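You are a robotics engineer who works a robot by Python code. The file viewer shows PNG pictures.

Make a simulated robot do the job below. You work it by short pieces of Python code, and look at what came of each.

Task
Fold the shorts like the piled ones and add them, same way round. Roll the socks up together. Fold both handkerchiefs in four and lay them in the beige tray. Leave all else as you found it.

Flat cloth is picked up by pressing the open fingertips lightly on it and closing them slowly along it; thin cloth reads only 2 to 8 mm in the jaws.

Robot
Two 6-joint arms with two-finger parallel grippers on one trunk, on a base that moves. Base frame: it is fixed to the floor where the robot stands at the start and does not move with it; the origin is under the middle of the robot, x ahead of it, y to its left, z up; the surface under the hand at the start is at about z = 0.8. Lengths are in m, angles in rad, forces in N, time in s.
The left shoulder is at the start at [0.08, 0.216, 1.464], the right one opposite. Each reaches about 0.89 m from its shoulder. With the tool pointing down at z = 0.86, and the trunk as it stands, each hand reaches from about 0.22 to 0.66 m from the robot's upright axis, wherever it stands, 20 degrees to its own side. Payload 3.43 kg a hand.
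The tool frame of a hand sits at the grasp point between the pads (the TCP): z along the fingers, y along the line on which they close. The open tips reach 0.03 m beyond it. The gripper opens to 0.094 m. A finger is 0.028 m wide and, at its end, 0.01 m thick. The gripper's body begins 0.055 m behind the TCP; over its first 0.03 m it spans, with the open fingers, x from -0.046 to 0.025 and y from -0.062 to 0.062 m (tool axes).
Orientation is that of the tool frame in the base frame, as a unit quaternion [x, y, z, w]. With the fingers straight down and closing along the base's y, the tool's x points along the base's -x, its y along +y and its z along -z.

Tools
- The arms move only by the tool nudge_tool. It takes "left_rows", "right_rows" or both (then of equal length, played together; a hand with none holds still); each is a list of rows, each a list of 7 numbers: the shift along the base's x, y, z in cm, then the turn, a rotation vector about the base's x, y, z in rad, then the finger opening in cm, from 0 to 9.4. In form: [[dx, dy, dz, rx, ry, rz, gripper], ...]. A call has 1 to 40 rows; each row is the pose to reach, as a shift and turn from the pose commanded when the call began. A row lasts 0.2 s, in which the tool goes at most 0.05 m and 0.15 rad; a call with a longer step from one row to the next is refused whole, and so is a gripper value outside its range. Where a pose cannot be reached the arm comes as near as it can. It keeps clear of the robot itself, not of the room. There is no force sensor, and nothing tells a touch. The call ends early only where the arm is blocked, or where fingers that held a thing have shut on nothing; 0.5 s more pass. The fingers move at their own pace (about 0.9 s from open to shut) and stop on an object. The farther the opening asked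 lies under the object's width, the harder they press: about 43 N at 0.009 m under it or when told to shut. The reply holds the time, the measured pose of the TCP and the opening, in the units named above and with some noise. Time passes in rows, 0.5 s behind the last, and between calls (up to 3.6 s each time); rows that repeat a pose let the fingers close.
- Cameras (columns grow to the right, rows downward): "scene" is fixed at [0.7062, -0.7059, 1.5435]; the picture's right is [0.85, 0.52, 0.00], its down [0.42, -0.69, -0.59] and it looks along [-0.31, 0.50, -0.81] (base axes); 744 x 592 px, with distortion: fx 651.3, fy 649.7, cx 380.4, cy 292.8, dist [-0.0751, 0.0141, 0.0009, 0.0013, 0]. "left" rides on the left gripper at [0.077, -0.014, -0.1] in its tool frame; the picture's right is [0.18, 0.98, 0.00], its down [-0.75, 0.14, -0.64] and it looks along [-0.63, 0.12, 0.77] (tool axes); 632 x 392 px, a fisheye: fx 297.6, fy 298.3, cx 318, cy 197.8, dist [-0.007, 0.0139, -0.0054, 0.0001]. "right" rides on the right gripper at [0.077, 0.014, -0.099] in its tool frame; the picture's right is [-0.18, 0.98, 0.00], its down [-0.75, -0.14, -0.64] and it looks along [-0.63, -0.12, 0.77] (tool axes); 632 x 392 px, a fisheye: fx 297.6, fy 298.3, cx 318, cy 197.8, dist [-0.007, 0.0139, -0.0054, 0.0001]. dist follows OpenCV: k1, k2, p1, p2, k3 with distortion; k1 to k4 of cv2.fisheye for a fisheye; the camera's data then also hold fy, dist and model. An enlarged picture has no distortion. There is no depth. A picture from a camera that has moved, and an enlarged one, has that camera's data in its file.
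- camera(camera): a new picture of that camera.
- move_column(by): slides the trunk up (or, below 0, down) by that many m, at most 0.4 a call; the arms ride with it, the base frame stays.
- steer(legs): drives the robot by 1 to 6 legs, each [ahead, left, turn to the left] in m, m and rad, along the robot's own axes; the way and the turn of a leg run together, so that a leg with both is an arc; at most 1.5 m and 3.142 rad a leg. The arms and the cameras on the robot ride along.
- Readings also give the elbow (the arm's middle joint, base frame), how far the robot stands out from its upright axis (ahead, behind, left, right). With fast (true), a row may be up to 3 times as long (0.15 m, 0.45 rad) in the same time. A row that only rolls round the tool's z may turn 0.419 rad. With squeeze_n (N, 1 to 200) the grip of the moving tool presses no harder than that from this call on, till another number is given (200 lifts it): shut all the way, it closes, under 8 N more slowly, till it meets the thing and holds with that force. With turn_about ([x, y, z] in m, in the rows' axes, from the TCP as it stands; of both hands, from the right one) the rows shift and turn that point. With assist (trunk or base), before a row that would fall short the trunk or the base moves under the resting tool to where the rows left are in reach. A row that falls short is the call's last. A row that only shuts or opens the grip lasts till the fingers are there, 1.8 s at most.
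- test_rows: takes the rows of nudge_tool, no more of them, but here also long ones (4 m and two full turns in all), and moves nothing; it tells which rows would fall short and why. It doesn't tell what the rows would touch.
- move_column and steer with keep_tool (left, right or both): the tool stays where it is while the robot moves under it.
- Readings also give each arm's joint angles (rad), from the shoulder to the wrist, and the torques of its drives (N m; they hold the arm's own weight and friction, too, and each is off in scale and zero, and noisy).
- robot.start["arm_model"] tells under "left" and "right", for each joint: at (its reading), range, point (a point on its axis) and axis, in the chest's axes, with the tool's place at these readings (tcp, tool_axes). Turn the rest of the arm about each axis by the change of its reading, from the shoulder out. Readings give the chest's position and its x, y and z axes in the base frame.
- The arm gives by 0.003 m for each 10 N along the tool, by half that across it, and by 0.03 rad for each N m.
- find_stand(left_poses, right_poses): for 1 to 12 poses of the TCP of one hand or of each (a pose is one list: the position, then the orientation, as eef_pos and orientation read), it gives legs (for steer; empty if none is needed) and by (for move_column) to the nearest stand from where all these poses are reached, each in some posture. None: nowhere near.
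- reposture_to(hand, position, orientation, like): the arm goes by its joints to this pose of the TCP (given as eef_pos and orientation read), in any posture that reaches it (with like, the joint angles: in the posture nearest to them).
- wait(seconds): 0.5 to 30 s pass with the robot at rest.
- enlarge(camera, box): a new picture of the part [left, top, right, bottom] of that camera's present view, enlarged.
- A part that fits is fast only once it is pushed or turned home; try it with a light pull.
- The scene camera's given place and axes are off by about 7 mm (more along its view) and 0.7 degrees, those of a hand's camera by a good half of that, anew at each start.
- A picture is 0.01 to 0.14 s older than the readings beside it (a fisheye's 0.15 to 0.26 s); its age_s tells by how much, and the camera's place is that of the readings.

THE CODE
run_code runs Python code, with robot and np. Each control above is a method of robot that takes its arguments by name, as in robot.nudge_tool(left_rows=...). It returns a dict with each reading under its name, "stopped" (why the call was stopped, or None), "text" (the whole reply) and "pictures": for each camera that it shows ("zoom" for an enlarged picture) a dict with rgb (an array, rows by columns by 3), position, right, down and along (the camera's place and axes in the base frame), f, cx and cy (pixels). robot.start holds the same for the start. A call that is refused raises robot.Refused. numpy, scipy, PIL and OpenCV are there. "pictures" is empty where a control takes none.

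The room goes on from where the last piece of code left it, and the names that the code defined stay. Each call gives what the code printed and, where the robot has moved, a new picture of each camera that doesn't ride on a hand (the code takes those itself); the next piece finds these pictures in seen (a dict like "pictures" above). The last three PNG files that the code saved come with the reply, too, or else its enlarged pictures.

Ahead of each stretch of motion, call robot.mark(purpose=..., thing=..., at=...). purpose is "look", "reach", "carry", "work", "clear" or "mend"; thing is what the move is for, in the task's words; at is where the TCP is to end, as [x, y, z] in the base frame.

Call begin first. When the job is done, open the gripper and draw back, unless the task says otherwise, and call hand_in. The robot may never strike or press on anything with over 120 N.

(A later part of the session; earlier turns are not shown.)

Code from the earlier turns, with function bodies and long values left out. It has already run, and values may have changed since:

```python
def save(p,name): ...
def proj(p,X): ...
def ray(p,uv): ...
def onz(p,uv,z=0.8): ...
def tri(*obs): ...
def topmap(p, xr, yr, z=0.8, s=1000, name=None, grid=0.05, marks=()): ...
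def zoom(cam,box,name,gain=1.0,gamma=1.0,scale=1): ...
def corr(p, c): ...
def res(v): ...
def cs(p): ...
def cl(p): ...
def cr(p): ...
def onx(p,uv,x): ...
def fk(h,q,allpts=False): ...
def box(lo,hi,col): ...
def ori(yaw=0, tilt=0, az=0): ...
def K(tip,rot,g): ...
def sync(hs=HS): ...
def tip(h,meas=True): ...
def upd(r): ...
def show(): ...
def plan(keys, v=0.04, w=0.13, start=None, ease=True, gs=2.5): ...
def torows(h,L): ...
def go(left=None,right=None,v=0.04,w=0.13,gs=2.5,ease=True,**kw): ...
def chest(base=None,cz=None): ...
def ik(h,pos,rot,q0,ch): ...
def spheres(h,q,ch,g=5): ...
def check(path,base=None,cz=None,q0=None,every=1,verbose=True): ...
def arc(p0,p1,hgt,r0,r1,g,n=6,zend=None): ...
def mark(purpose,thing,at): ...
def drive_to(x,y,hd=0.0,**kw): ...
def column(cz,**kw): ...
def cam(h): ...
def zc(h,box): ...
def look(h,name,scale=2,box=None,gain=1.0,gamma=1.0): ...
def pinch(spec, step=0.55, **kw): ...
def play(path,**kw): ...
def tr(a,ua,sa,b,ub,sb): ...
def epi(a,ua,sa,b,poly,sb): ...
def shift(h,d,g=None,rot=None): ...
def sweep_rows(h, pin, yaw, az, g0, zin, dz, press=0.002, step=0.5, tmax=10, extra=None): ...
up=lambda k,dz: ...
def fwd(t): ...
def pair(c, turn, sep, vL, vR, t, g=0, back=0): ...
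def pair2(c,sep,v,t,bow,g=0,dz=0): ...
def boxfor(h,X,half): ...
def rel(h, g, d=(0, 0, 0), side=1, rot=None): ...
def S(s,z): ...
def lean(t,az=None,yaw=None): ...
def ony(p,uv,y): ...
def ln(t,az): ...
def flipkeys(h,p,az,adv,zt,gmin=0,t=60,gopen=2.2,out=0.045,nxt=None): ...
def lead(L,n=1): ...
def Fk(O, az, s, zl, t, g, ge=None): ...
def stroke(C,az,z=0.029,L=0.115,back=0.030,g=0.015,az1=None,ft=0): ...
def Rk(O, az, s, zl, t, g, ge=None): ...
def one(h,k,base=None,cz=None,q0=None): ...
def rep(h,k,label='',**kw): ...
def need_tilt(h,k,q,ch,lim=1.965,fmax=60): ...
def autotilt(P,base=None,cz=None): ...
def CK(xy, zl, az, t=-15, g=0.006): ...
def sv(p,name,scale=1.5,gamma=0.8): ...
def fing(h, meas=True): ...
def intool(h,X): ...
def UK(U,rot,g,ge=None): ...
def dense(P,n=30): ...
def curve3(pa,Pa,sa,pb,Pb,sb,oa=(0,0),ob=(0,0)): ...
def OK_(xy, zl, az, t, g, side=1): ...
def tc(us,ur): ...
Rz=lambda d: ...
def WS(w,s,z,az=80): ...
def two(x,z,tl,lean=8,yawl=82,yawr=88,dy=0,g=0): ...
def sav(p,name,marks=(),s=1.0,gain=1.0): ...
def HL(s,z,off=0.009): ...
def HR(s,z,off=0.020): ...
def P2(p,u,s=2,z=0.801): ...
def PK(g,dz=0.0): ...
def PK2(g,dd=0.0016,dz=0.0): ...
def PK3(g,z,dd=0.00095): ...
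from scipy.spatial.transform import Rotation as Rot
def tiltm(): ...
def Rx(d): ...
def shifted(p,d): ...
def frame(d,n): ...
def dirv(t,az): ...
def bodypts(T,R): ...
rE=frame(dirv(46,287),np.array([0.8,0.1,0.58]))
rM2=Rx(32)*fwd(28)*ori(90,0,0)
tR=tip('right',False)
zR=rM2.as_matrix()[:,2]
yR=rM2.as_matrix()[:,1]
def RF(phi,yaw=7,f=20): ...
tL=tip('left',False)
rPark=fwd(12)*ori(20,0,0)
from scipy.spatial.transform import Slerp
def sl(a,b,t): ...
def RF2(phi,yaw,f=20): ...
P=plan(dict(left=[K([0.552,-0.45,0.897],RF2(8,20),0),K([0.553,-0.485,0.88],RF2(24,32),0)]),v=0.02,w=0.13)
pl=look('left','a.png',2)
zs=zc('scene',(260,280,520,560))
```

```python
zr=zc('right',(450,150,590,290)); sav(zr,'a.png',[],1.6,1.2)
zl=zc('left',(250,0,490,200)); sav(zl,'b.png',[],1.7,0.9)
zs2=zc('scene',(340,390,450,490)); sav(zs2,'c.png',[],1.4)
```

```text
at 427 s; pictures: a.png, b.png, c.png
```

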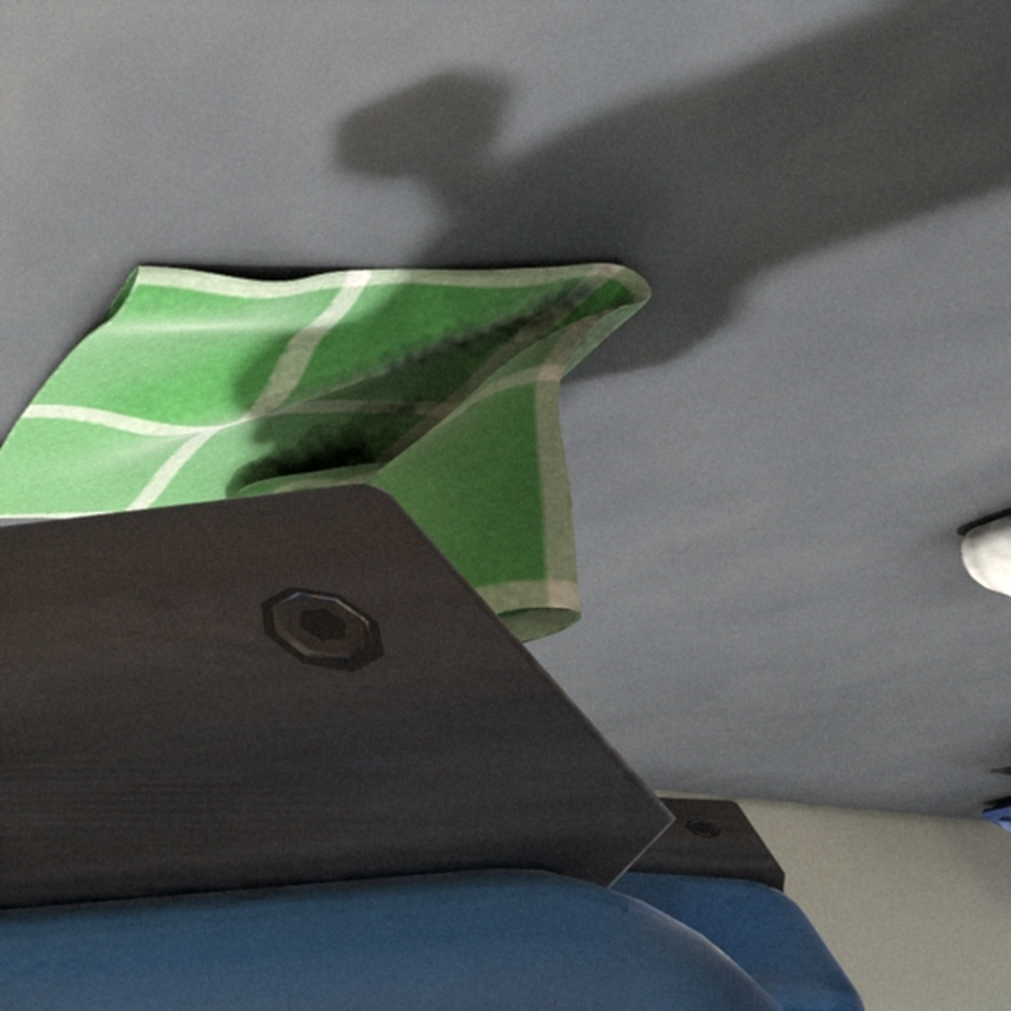

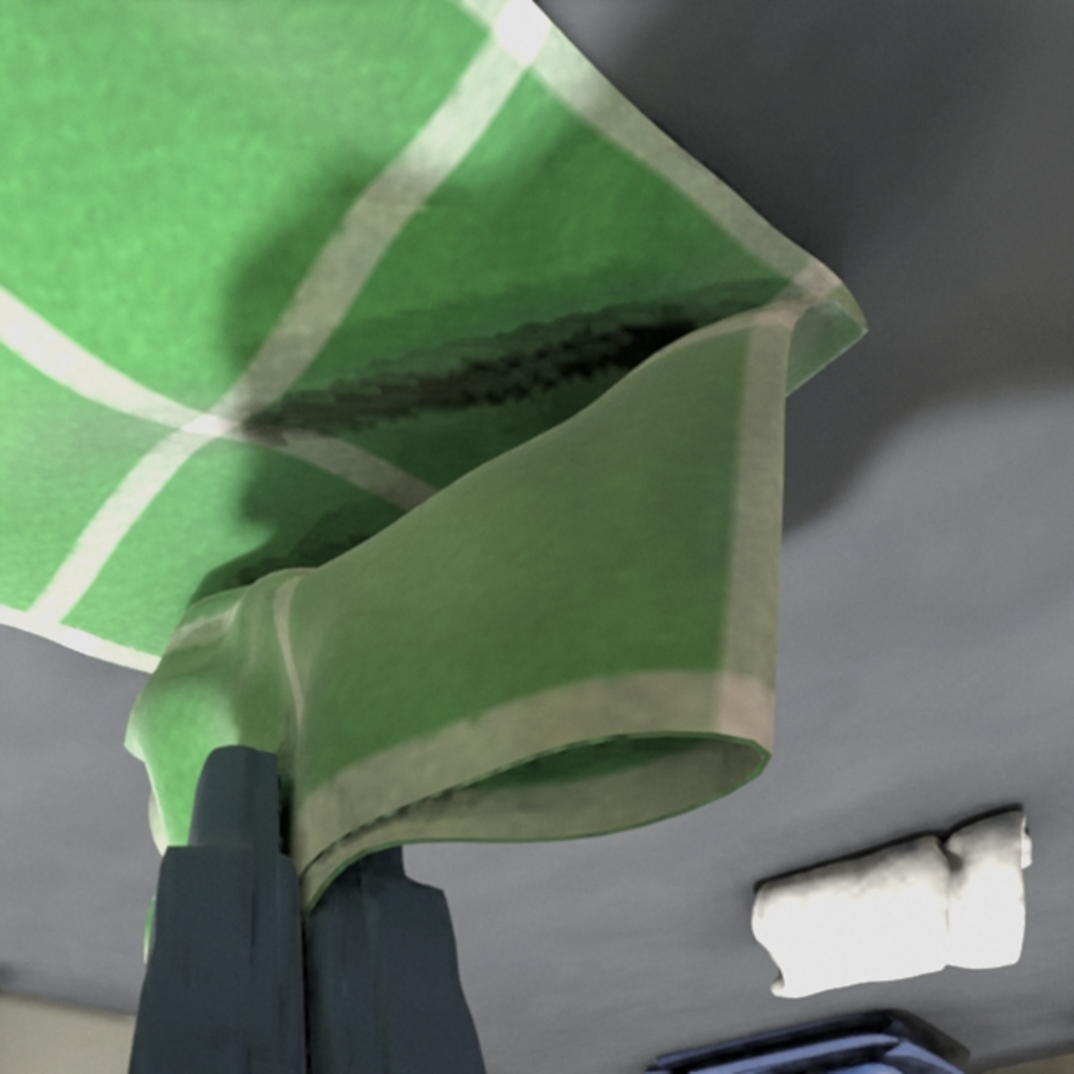

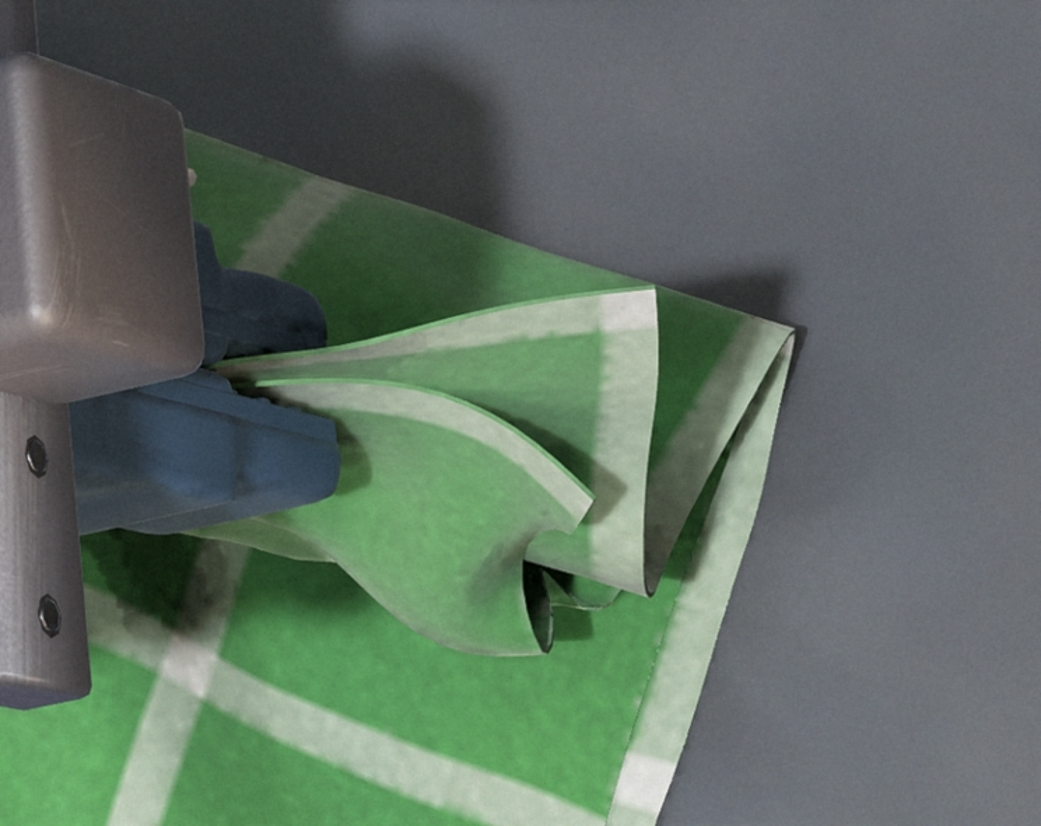

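```python
out={}
for nm,a,b in [('M',(770,752),(580,615)),('kink',(785,318),(557,375)),('hinge',(866,330),(650,293)),('C',(815,268),(608,265)),('cross',(215,425),(225,427))]:
    X,e=tr(zl,a,1.7,zr,b,1.6); out[nm]=X; print(nm,X.round(4),round(e,4))
print('tip',tip('left'))
zs2_=shifted(zs2,(-0.001,-0.0065,0))
print('F',P2(zs2_,(795,330),1.4,0.805).round(4))
zs_=shifted(zs,(-0.001,-0.0065,0))
for nm,u in dict(MR=(202,638),A=(518,783),D=(533,763),strEnd=(360,718)).items(): print(nm,P2(zs_,u,1.4,0.803).round(4))
print('A',P2(pl,(345,149),2,0.803),'D',P2(pl,(364,160),2,0.801))
```

```text
M [ 0.4856 -0.4885  0.9039] 0.0032
kink [ 0.473  -0.4687  0.84  ] 0.0039
hinge [ 0.4669 -0.4244  0.8083] 0.0037
C [ 0.4693 -0.4288  0.7963] 0.0047
cross [ 0.5458 -0.4948  0.8121] 0.0019
tip [ 0.5531 -0.4844  0.8801]
F [ 0.597  -0.4077  0.805 ]
MR [ 0.4914 -0.5679  0.803 ]
A [ 0.6255 -0.551   0.803 ]
D [ 0.6267 -0.5418  0.803 ]
strEnd [ 0.5614 -0.5616  0.803 ]
A [ 0.6248 -0.5445  0.803 ] D [ 0.6287 -0.5353  0.801 ]
at 427 s; pictures: none, as the robot has not moved
```

```python
P=plan(dict(left=[K([0.561,-0.512,0.85],RF2(36,28),0),K([0.566,-0.522,0.826],RF2(42,16),0)]),v=0.015,w=0.13)
check(P,every=1)
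print(bodypts(np.array([0.566,-0.522,0.826]),RF2(42,16))[:,2].min())
```

```text
0 | l [-0.71  0.43  1.24 -0.57 -1.74  1.23] e0.000 wall0.240 sill0.20 tab0.125 | gap 0.123
 1 | l [-0.74  0.50  1.08 -0.61 -1.72  1.25] e0.000 wall0.237 sill0.20 tab0.109 | gap 0.106
 2 | l [-0.76  0.58  0.89 -0.64 -1.69  1.28] e0.000 wall0.234 sill0.20 tab0.092 | gap 0.093
 3 | l [-0.78  0.68  0.65 -0.67 -1.63  1.30] e0.000 wall0.233 sill0.20 tab0.077 | gap 0.083
 4 | l [-0.79  0.87  0.22 -0.69 -1.47  1.34] e0.004 wall0.234 sill0.20 tab0.064 | gap 0.076
 5 | l [-0.79  0.86  0.22 -0.71 -1.46  1.28] e0.012 wall0.237 sill0.21 tab0.058 | gap 0.073
0.8391034656269941
at 427 s; pictures: none, as the robot has not moved
```

```python
P=plan(dict(left=[K([0.561,-0.512,0.85],RF2(33,28,22),0),K([0.566,-0.521,0.828],RF2(35,20,23),0)]),v=0.015,w=0.13)
check(P,every=1); play(P); show()
pl=look('left','a.png',2)
zs2=zc('scene',(290,390,470,560)); sav(zs2,'b.png',[],1.4)
zr=zc('right',(430,140,590,280)); sav(zr,'c.png',[],1.6,1.2)
```

```text
0 | l [-0.71  0.42  1.26 -0.56 -1.74  1.23] e0.000 wall0.241 sill0.20 tab0.126 | gap 0.124
 1 | l [-0.73  0.47  1.14 -0.60 -1.71  1.24] e0.000 wall0.239 sill0.20 tab0.112 | gap 0.109
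 2 | l [-0.75  0.52  1.01 -0.63 -1.68  1.27] e0.000 wall0.238 sill0.20 tab0.096 | gap 0.096
 3 | l [-0.77  0.57  0.87 -0.66 -1.64  1.28] e0.000 wall0.238 sill0.20 tab0.082 | gap 0.086
 4 | l [-0.78  0.63  0.72 -0.67 -1.58  1.26] e0.000 wall0.238 sill0.21 tab0.069 | gap 0.081
 5 | l [-0.78  0.67  0.62 -0.68 -1.54  1.25] e0.000 wall0.238 sill0.21 tab0.061 | gap 0.079
left tip [ 0.5669 -0.5214  0.8278] err mm [ 0.9 -0.4 -0.2] rot 0.005 open 0.0056 q [-0.787, 0.668, 0.0, 0.621, -0.684, -1.538, 1.25] tau [-0.45, 19.16, 1.11, 7.36, -0.72, -0.31, 0.06]
right tip [ 0.3895 -0.7703  0.9245] err mm [-0.5 -0.3 -0.5] rot 0.002 open 0.029 q [0.298, -0.222, 0.0, 2.314, 0.068, -1.894, -0.632] tau [0.19, 3.27, 0.0, 4.39, 0.11, 0.35, -0.15]
t 428.1 base [0.0248, -0.4767, -0.015] chest [0.0254, -0.4778, 1.39]
at 428 s; pictures: scene, a.png, b.png, c.png
```

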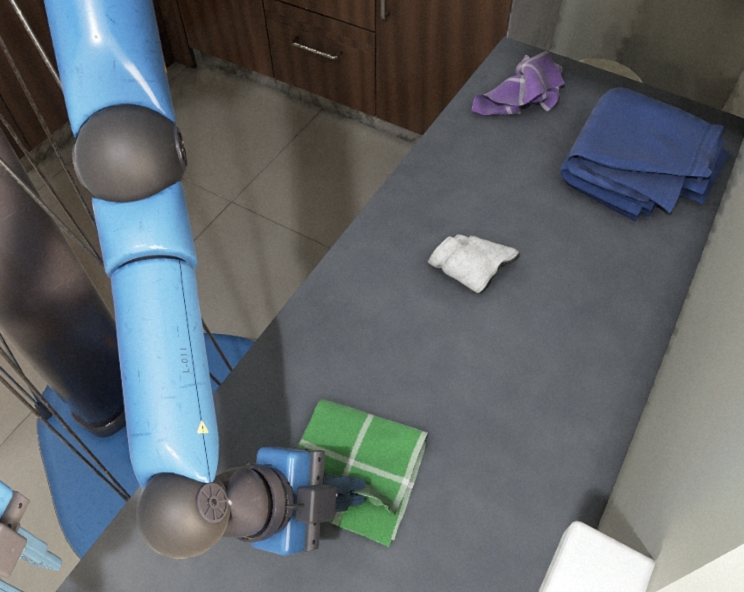

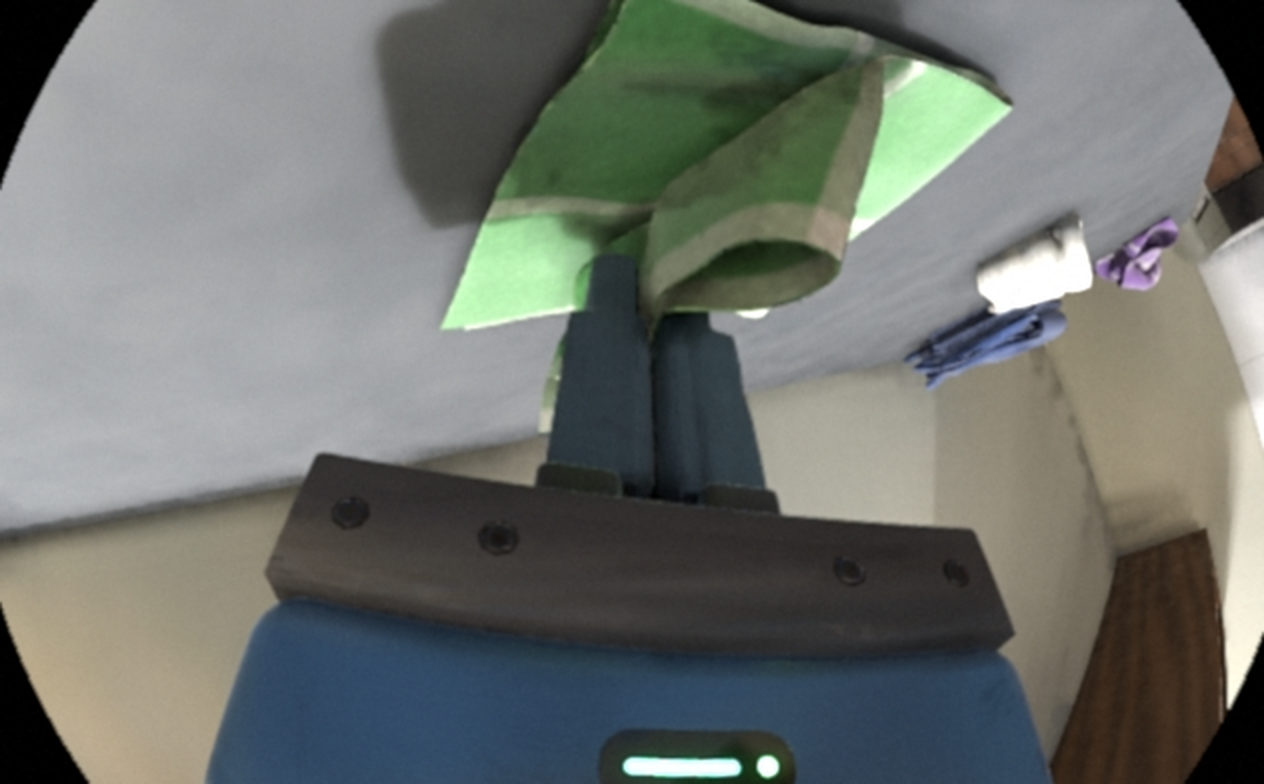

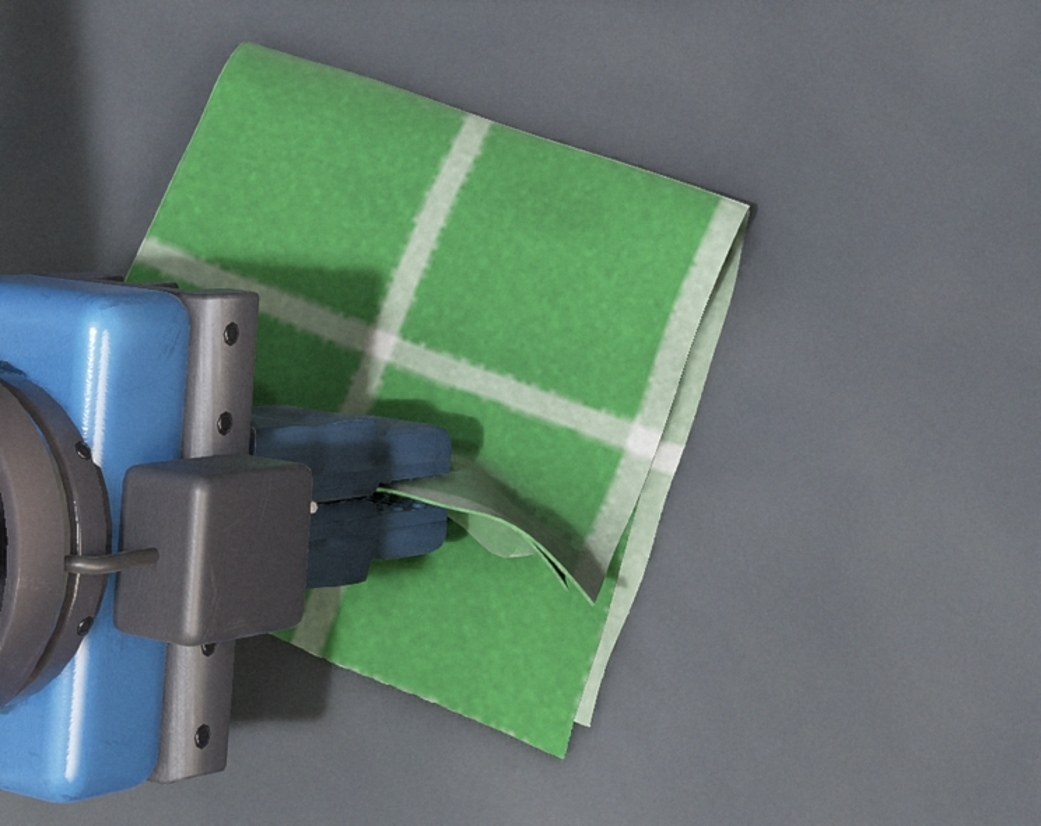

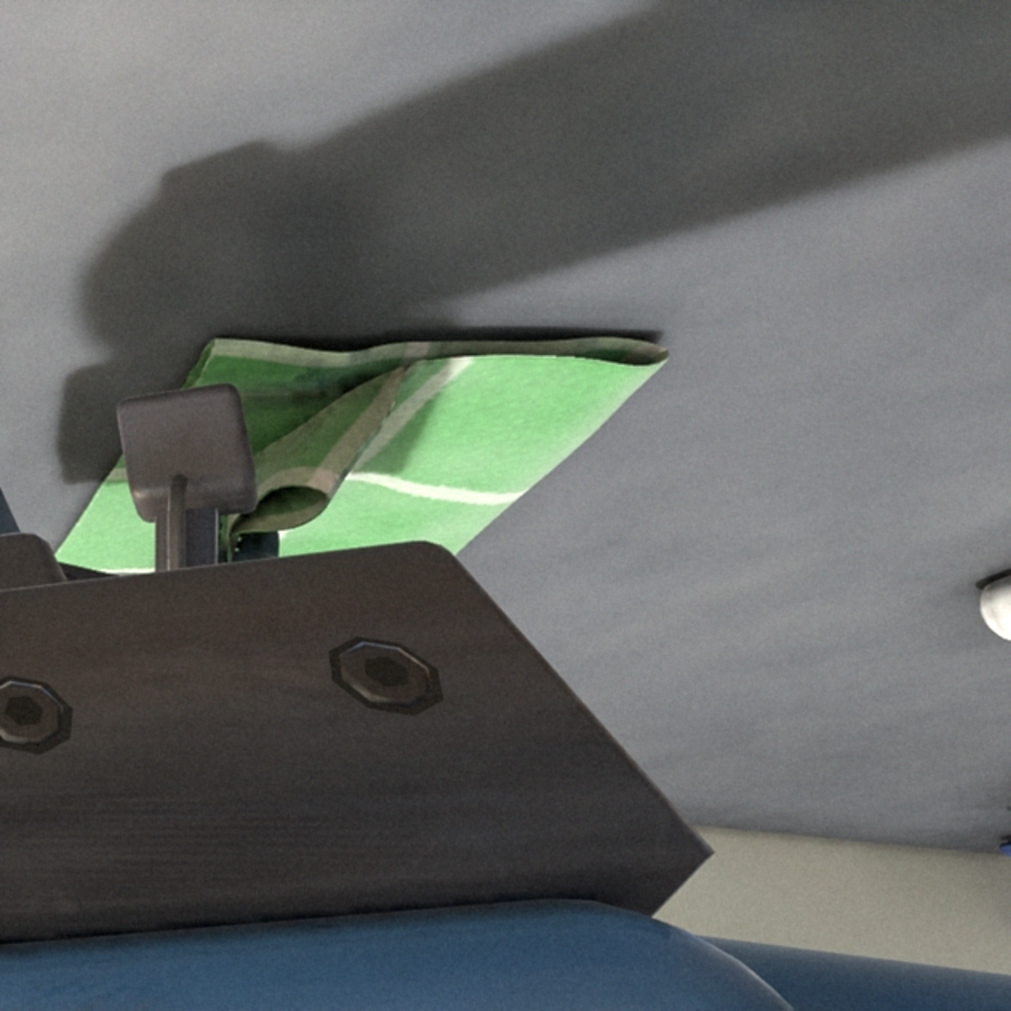

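```python
rD=RF2(33,10,24); MD=rD.as_matrix(); Td=np.array([0.569,-0.524,0.815])
mark('clear','green handkerchief',Td-0.06*MD[:,2])
P=plan(dict(left=[K(Td,rD,0),K(Td+0.004*MD[:,1]-0.002*MD[:,2],rD,1.6),K(Td+0.002*MD[:,1]-0.03*MD[:,2]+[0,-0.006,-0.004],rD,2.0),K(Td-0.06*MD[:,2]+[0,-0.008,0.0],rD,2.0)]),v=0.016,w=0.13,gs=0.8)
check(P,every=2); play(P); show()
pl=look('left','a.png',2)
zs2=zc('scene',(270,390,470,570)); sav(zs2,'b.png',[],1.4)
zr=zc('right',(430,140,590,280)); sav(zr,'c.png',[],1.6,1.2)
```

```text
0 | l [-0.78  0.68  0.58 -0.68 -1.50  1.20] e0.000 wall0.237 sill0.21 tab0.056 | gap 0.080
 2 | l [-0.78  0.65  0.62 -0.68 -1.49  1.10] e0.000 wall0.236 sill0.21 tab0.052 | gap 0.081
 4 | l [-0.81  0.66  0.65 -0.67 -1.54  1.10] e0.000 wall0.242 sill0.21 tab0.065 | gap 0.065
 6 | l [-0.85  0.67  0.71 -0.66 -1.62  1.08] e0.000 wall0.252 sill0.21 tab0.089 | gap 0.042
 7 | l [-0.86  0.67  0.74 -0.66 -1.64  1.08] e0.000 wall0.254 sill0.21 tab0.097 | gap 0.037
left tip [ 0.5479 -0.5644  0.8608] err mm [-0.5  0.2 -0.2] rot 0.009 open 0.0195 q [-0.862, 0.67, 0.0, 0.735, -0.661, -1.644, 1.073] tau [-0.64, 20.21, 1.05, 7.79, -0.79, -0.18, 0.16]
right tip [ 0.3893 -0.7702  0.9246] err mm [-0.7 -0.2 -0.4] rot 0.002 open 0.029 q [0.298, -0.222, 0.0, 2.314, 0.068, -1.894, -0.632] tau [0.17, 3.07, -0.12, 4.57, 0.04, 0.41, -0.16]
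t 430.5 base [0.0248, -0.4767, -0.015] chest [0.0251, -0.4777, 1.39]
at 430 s; pictures: scene, a.png, b.png, c.png
```

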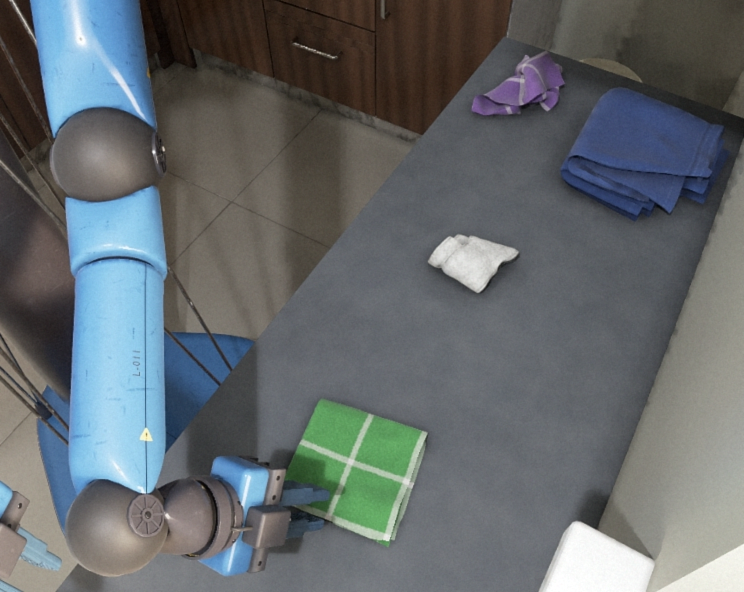

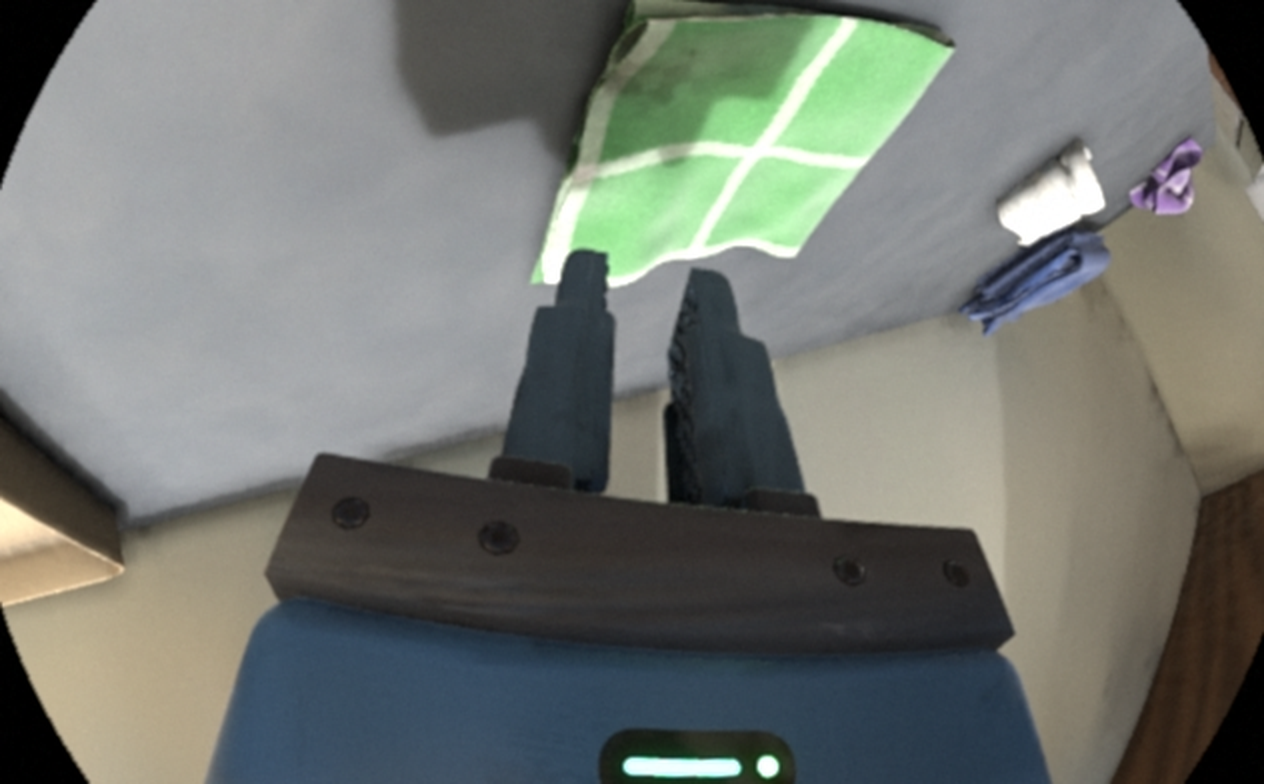

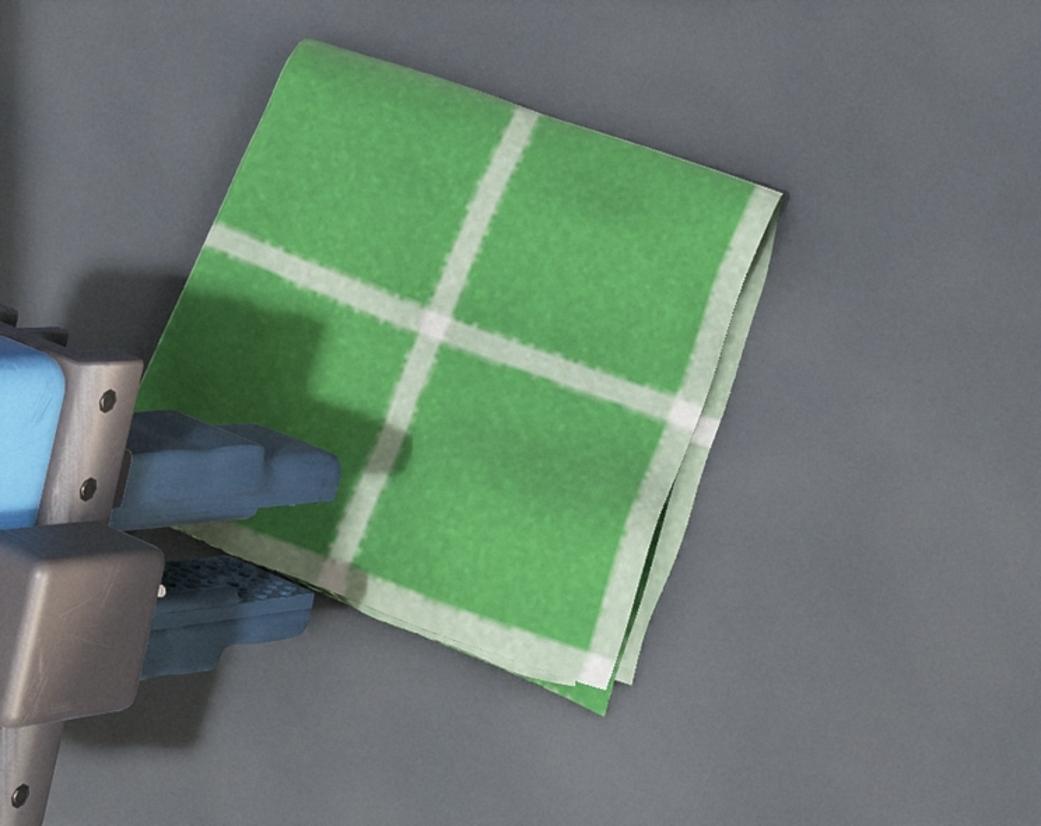

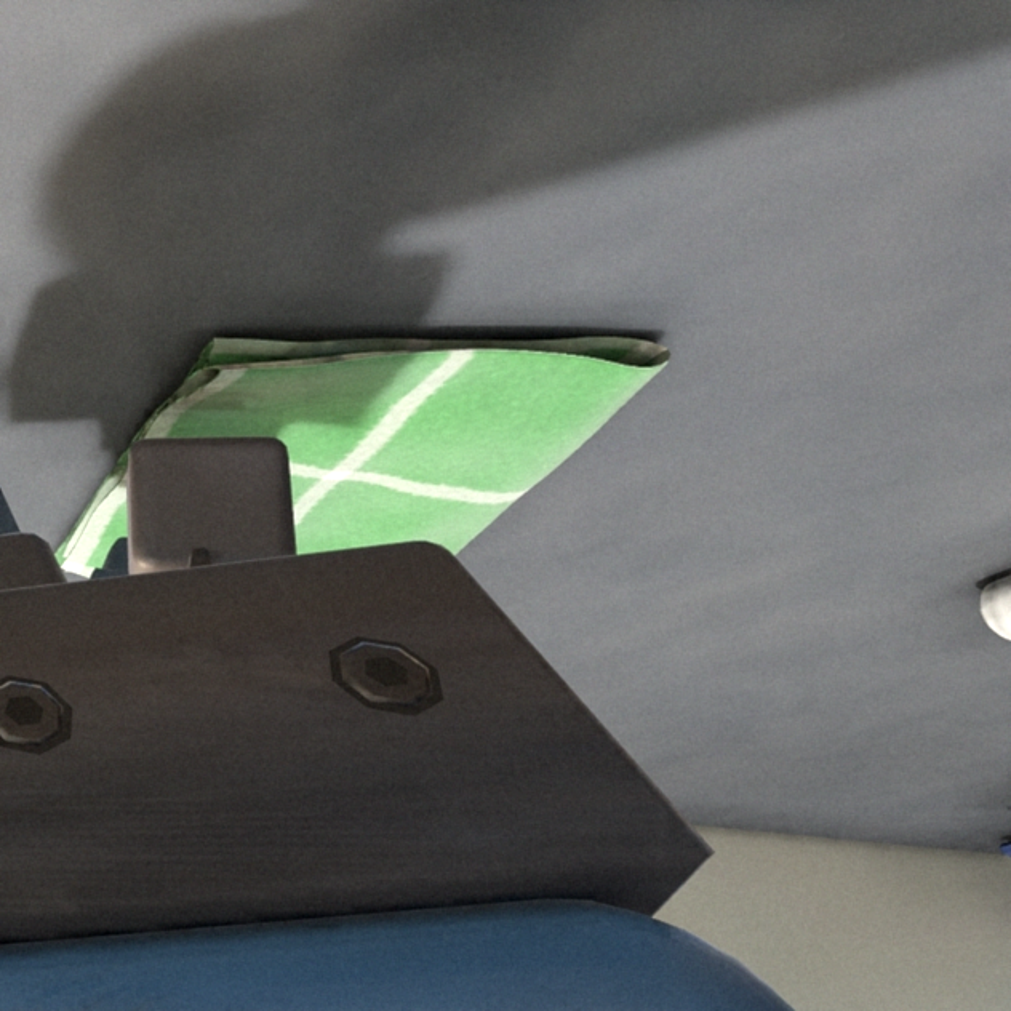

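```python
pr2=look('right','a.png',2)
for nm,u,z in [('rim near-left',(640,30),0.835),('rim near-right',(45,80),0.835),('rim far-right',(262,505),0.835),('floor far-right',(272,485),0.803),('floor near-right',(85,72),0.803),('floor near-left',(615,70),0.803),('floor left mid',(612,250),0.803)]:
    print(nm,P2(pr2,u,2,z).round(3))
zs2_=shifted(zs2,(-0.001,-0.0065,0))
for nm,u in dict(C=(305,40),mid=(530,108),F=(783,192)).items(): print(nm,P2(zs2_,u,1.4,0.807).round(4))
print(P2(pl,(953,45),2,0.81),P2(pl,(866,162),2,0.807),P2(pl,(797,256),2,0.805))
gp=np.array([0.533,-0.4225,0.83]); rG=ori(7,0,0)
tL=tip('left',False)
P=plan(dict(left=[K([0.535,-0.50,0.90],RF2(18,6,20),2.4),K([0.50,-0.36,0.93],RF2(0,0,18),2.8),K([0.46,-0.22,0.95],RF2(-8,0,20),3.0),K([0.44,-0.17,0.96],RF2(-10,0,22),3.0)],
            right=[K([0.395,-0.765,0.925],rPark,3.0),K([0.44,-0.66,0.91],fwd(9)*ori(15,0,0),3.0),K([0.51,-0.49,0.87],fwd(3)*ori(9,0,0),3.0),K(gp,rG,3.0)]),v=0.042,w=0.13)
check(P,every=2)
```

```text
rim near-left [ 0.345 -0.779  0.835]
rim near-right [ 0.359 -1.057  0.835]
rim far-right [ 0.768 -1.06   0.835]
floor far-right [ 0.789 -1.069  0.803]
floor near-right [ 0.371 -1.063  0.803]
floor near-left [ 0.374 -0.785  0.803]
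floor left mid [ 0.467 -0.773  0.803]
C [ 0.4627 -0.4406  0.807 ]
mid [ 0.527  -0.4258  0.807 ]
F [ 0.5982 -0.4115  0.807 ]
[ 0.4703 -0.4407  0.81  ] [ 0.5402 -0.4178  0.807 ] [ 0.6187 -0.3923  0.805 ]
 0 | l [-0.83  0.55  1.01 -0.62 -1.71  0.97] e0.000 wall0.257 sill0.21 tab0.114 | r [ 0.29 -0.22  2.31  0.07 -1.89 -0.63] e0.000 wall0.399 sill0.34 tab0.198 | gap 0.056
 2 | l [-0.68  0.31  1.57 -0.45 -1.81  0.74] e0.000 wall0.268 sill0.21 tab0.163 | r [ 0.25 -0.20  2.30  0.06 -1.90 -0.59] e0.000 wall0.391 sill0.33 tab0.198 | gap 0.131
 4 | l [-0.50  0.13  1.90 -0.30 -1.81  0.55] e0.000 wall0.286 sill0.25 tab0.188 | r [ 0.05 -0.15  2.24  0.01 -1.90 -0.36] e0.000 wall0.367 sill0.31 tab0.193 | gap 0.163
 6 | l [-0.27 -0.00  2.10 -0.12 -1.80  0.36] e0.000 wall0.304 sill0.29 tab0.204 | r [-0.16 -0.06  2.12 -0.02 -1.91 -0.11] e0.000 wall0.336 sill0.28 tab0.183 | gap 0.170
 8 | l [-0.05 -0.08  2.21  0.00 -1.79  0.20] e0.000 wall0.322 sill0.34 tab0.210 | r [-0.34  0.07  1.92 -0.04 -1.89  0.10] e0.000 wall0.301 sill0.24 tab0.171 | gap 0.165
10 | l [ 0.19 -0.13  2.27  0.14 -1.80  0.02] e0.000 wall0.340 sill0.39 tab0.214 | r [-0.47  0.23  1.66 -0.03 -1.83  0.28] e0.000 wall0.266 sill0.22 tab0.153 | gap 0.169
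12 | l [ 0.42 -0.14  2.31  0.26 -1.83 -0.14] e0.000 wall0.359 sill0.45 tab0.221 | r [-0.56  0.39  1.31 -0.01 -1.70  0.41] e0.000 wall0.237 sill0.21 tab0.120 | gap 0.175
13 | l [ 0.48 -0.14  2.31  0.29 -1.84 -0.18] e0.000 wall0.365 sill0.46 tab0.222 | r [-0.58  0.45  1.19  0.00 -1.64  0.44] e0.000 wall0.230 sill0.21 tab0.108 | gap 0.177
at 430 s; pictures: a.png
```

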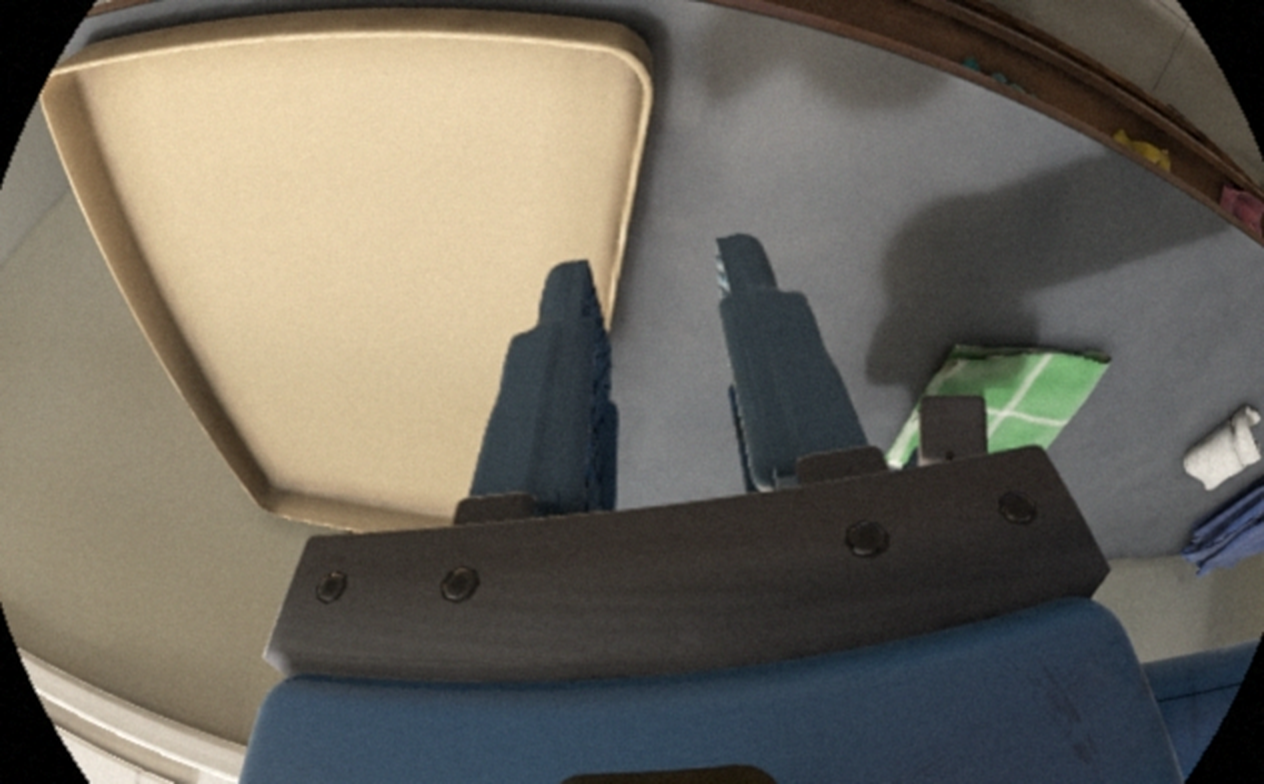

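```python
gp=np.array([0.533,-0.432,0.828]); rG=ori(12,0,0)
mark('reach','green handkerchief',[0.533,-0.432,0.802])
P=plan(dict(left=[K([0.535,-0.50,0.90],RF2(18,6,20),2.4),K([0.50,-0.36,0.93],RF2(0,0,18),2.8),K([0.46,-0.22,0.95],RF2(-8,0,20),3.0),K([0.44,-0.17,0.96],RF2(-10,0,22),3.0)],
            right=[K([0.395,-0.765,0.925],rPark,3.0),K([0.44,-0.66,0.91],fwd(9)*ori(17,0,0),3.0),K([0.51,-0.49,0.87],fwd(3)*ori(13,0,0),3.2),K(gp,rG,3.2)]),v=0.042,w=0.13)
play(P); show()
zr=zc('right',boxfor('right',gp+[0,0,-0.025],130)); sav(zr,'a.png',[(0.531,-0.425,0.807)],1.6,1.2)
zs2=zc('scene',(270,370,470,570)); sav(zs2,'b.png',[],1.2)
```

```text
left tip [ 0.4398 -0.1695  0.9601] err mm [-0.2  0.5  0.1] rot 0.004 open 0.0285 q [0.473, -0.143, 0.0, 2.314, 0.288, -1.841, -0.185] tau [-1.12, 5.92, 1.13, 7.97, 0.27, 0.38, 0.18]
right tip [ 0.5327 -0.4316  0.8279] err mm [-0.3  0.4 -0.1] rot 0.004 open 0.0319 q [-0.559, 0.431, 0.0, 1.215, 0.0, -1.649, 0.339] tau [0.48, 13.09, -0.15, 4.84, 0.07, 0.12, -0.2]
t 433.6 base [0.0248, -0.4767, -0.015] chest [0.0253, -0.4772, 1.3901]
at 434 s; pictures: scene, a.png, b.png
```

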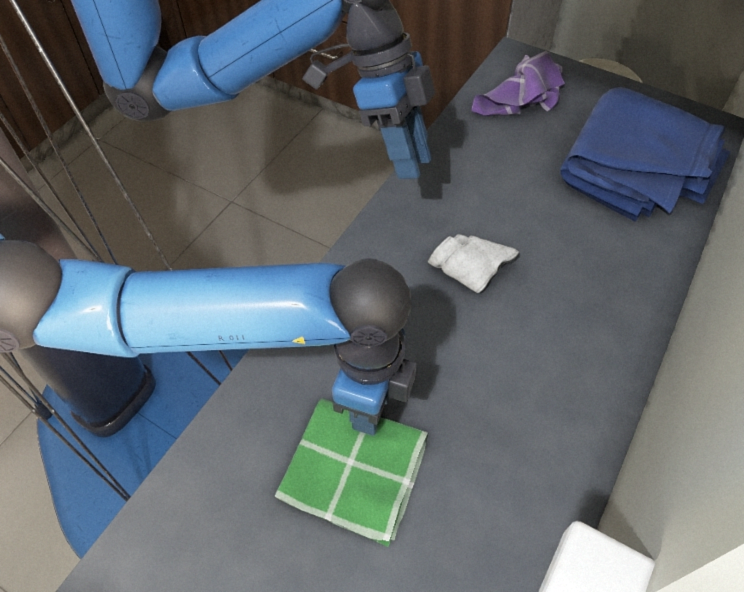

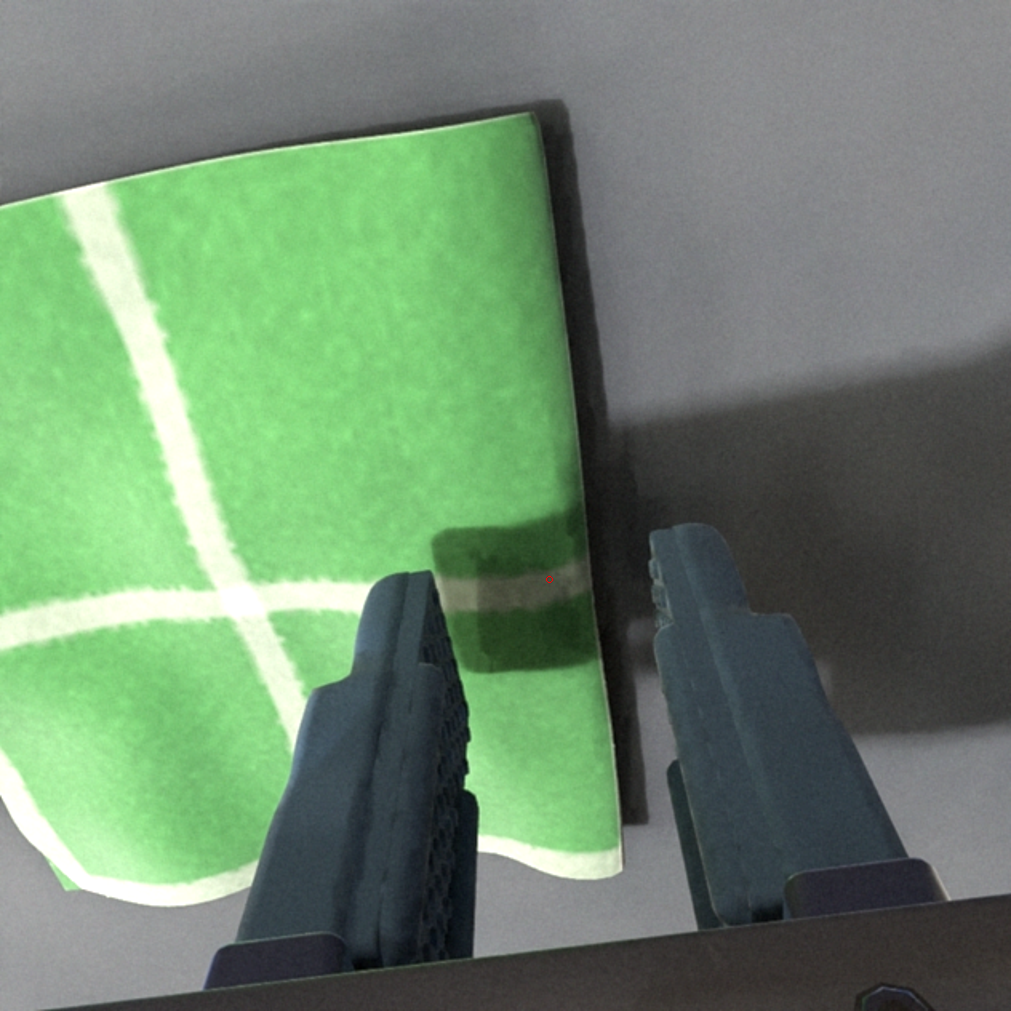

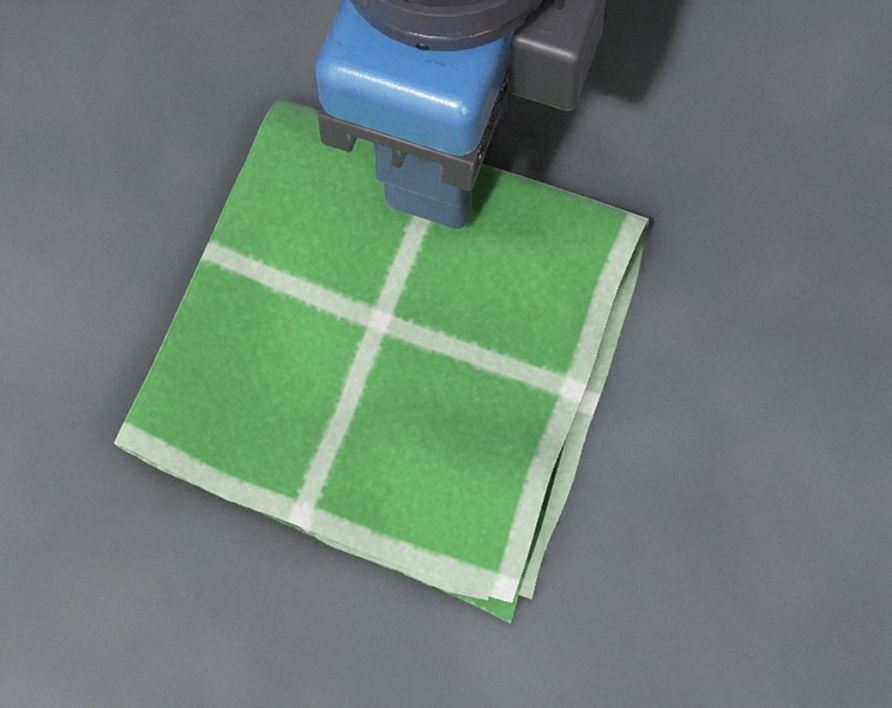

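```python
c=np.array([0.533,-0.432,0.8008]); yv=rG.as_matrix()[:,1]
P=plan(dict(right=[K(c+[0,0,0.008],rG,3.2),K(c,rG,3.2)]),v=0.012)
play(P)
go(right=[K(c-0.0016*i*yv+[0,0,0.0002*i],rG,g) for i,g in enumerate([2.6,2.0,1.4,0.8,0.0],1)],v=0.01,gs=0.8,ease=False)
show()
zr=zc('right',boxfor('right',c,110)); sav(zr,'a.png',[],1.4,1.2)
```

```text
left tip [ 0.4398 -0.169   0.9597] err mm [-0.2  1.  -0.3] rot 0.004 open 0.0285 q [0.471, -0.141, 0.0, 2.313, 0.286, -1.841, -0.183] tau [-0.97, 5.84, 1.1, 7.99, 0.31, 0.39, 0.11]
right tip [ 0.5347 -0.4378  0.8027] err mm [-0.   2.   0.9] rot 0.002 open 0.0042 q [-0.546, 0.429, 0.0, 1.138, 0.0, -1.566, 0.326] tau [1.62, 11.61, -0.09, 3.94, -0.62, -0.15, -0.17]
t 435.7 base [0.0248, -0.4766, -0.015] chest [0.0247, -0.4765, 1.39]
at 436 s; pictures: scene, a.png
```

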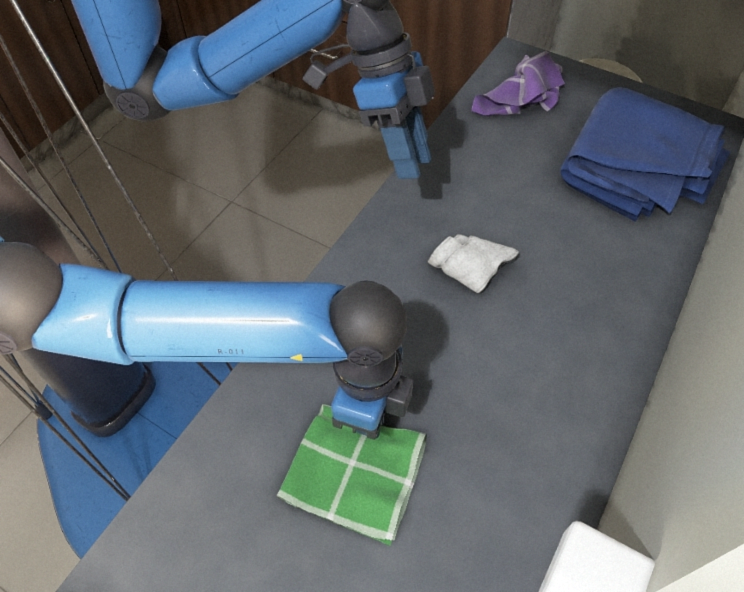

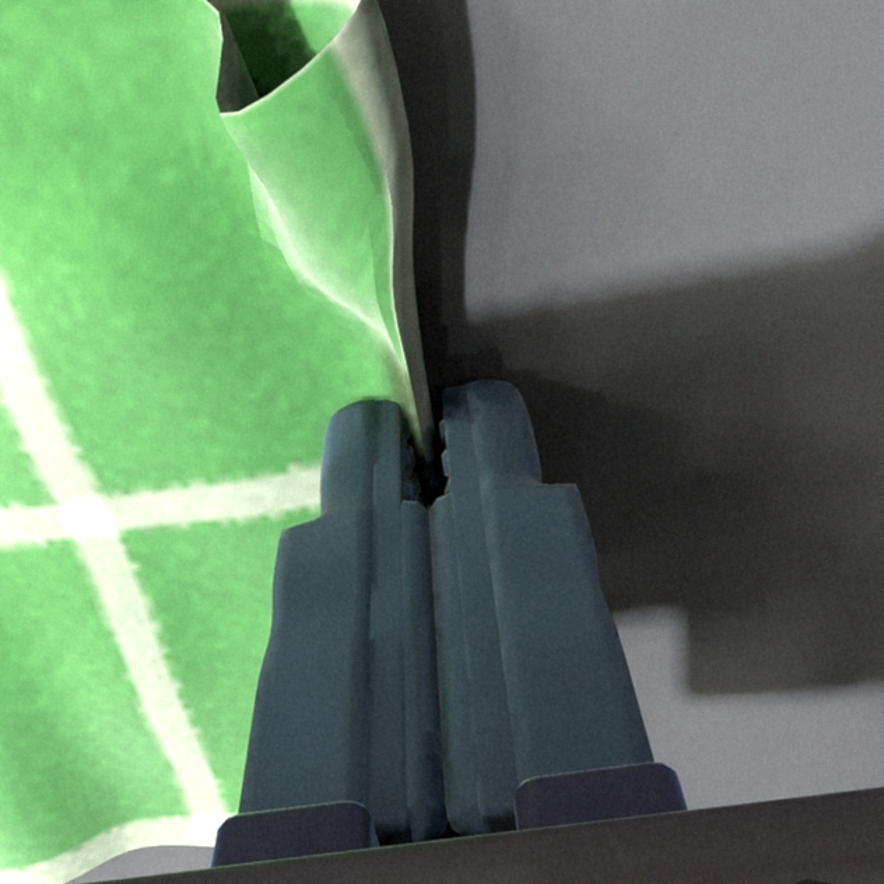

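```python
t0=tip('right',False)
def RT(yaw,lean,f): return Rz(yaw)*Rx(-lean)*fwd(f)*ori(0,0,0)
mark('carry','green handkerchief',[0.665,-0.852,0.812])
P=plan(dict(right=[K(t0+[0.002,-0.008,0.03],RT(12,8,0),0),K([0.55,-0.50,0.91],RT(10,14,6),0),K([0.59,-0.63,0.975],RT(6,12,12),0),K([0.645,-0.84,0.98],RT(2,10,12),0),K([0.662,-0.965,0.965],RT(0,12,9),0)]),v=0.035,w=0.12)
check(P,every=2)
```

```text
0 | r [-0.57  0.44  1.16 -0.06 -1.62  0.34] e0.000 wall0.230 sill0.20 tab0.090 | gap 0.183
 2 | r [-0.58  0.41  1.36 -0.20 -1.79  0.32] e0.000 wall0.232 sill0.20 tab0.140 | gap 0.189
 4 | r [-0.52  0.37  1.57 -0.28 -1.90  0.23] e0.000 wall0.228 sill0.18 tab0.185 | gap 0.228
 6 | r [-0.40  0.36  1.71 -0.28 -1.95  0.12] e0.000 wall0.215 sill0.16 tab0.220 | gap 0.282
 8 | r [-0.26  0.35  1.78 -0.25 -1.94  0.00] e0.000 wall0.201 sill0.14 tab0.221 | gap 0.304
10 | r [-0.12  0.37  1.76 -0.21 -1.91 -0.10] e0.000 wall0.182 sill0.12 tab0.225 | gap 0.329
12 | r [ 0.02  0.42  1.69 -0.17 -1.87 -0.19] e0.000 wall0.164 sill0.11 tab0.216 | gap 0.357
14 | r [ 0.16  0.48  1.59 -0.13 -1.83 -0.28] e0.000 wall0.148 sill0.09 tab0.228 | gap 0.390
16 | r [ 0.27  0.56  1.46 -0.12 -1.77 -0.36] e0.000 wall0.134 sill0.08 tab0.244 | gap 0.424
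18 | r [ 0.36  0.65  1.27 -0.13 -1.68 -0.43] e0.000 wall0.122 sill0.06 tab0.235 | gap 0.461
19 | r [ 0.39  0.68  1.20 -0.13 -1.65 -0.44] e0.000 wall0.119 sill0.06 tab0.232 | gap 0.472
at 436 s; pictures: none, as the robot has not moved
```

```python
play(P); show()
pr2=look('right','a.png',2)
pl=look('left','b.png',2)
```

```text
left tip [ 0.4403 -0.1698  0.9597] err mm [ 0.3  0.2 -0.3] rot 0.006 open 0.0285 q [0.471, -0.141, 0.0, 2.313, 0.286, -1.841, -0.183] tau [-0.89, 5.75, 1.19, 8.13, 0.3, 0.45, 0.17]
right tip [ 0.6617 -0.9649  0.9648] err mm [-0.3  0.1 -0.2] rot 0.004 open 0.0039 q [0.391, 0.67, 0.0, 1.216, -0.129, -1.655, -0.449] tau [-0.44, 16.85, -0.13, 5.13, -0.34, 0.4, -0.11]
t 440.2 base [0.0248, -0.4767, -0.015] chest [0.0254, -0.4775, 1.39]
at 441 s; pictures: scene, a.png, b.png
```

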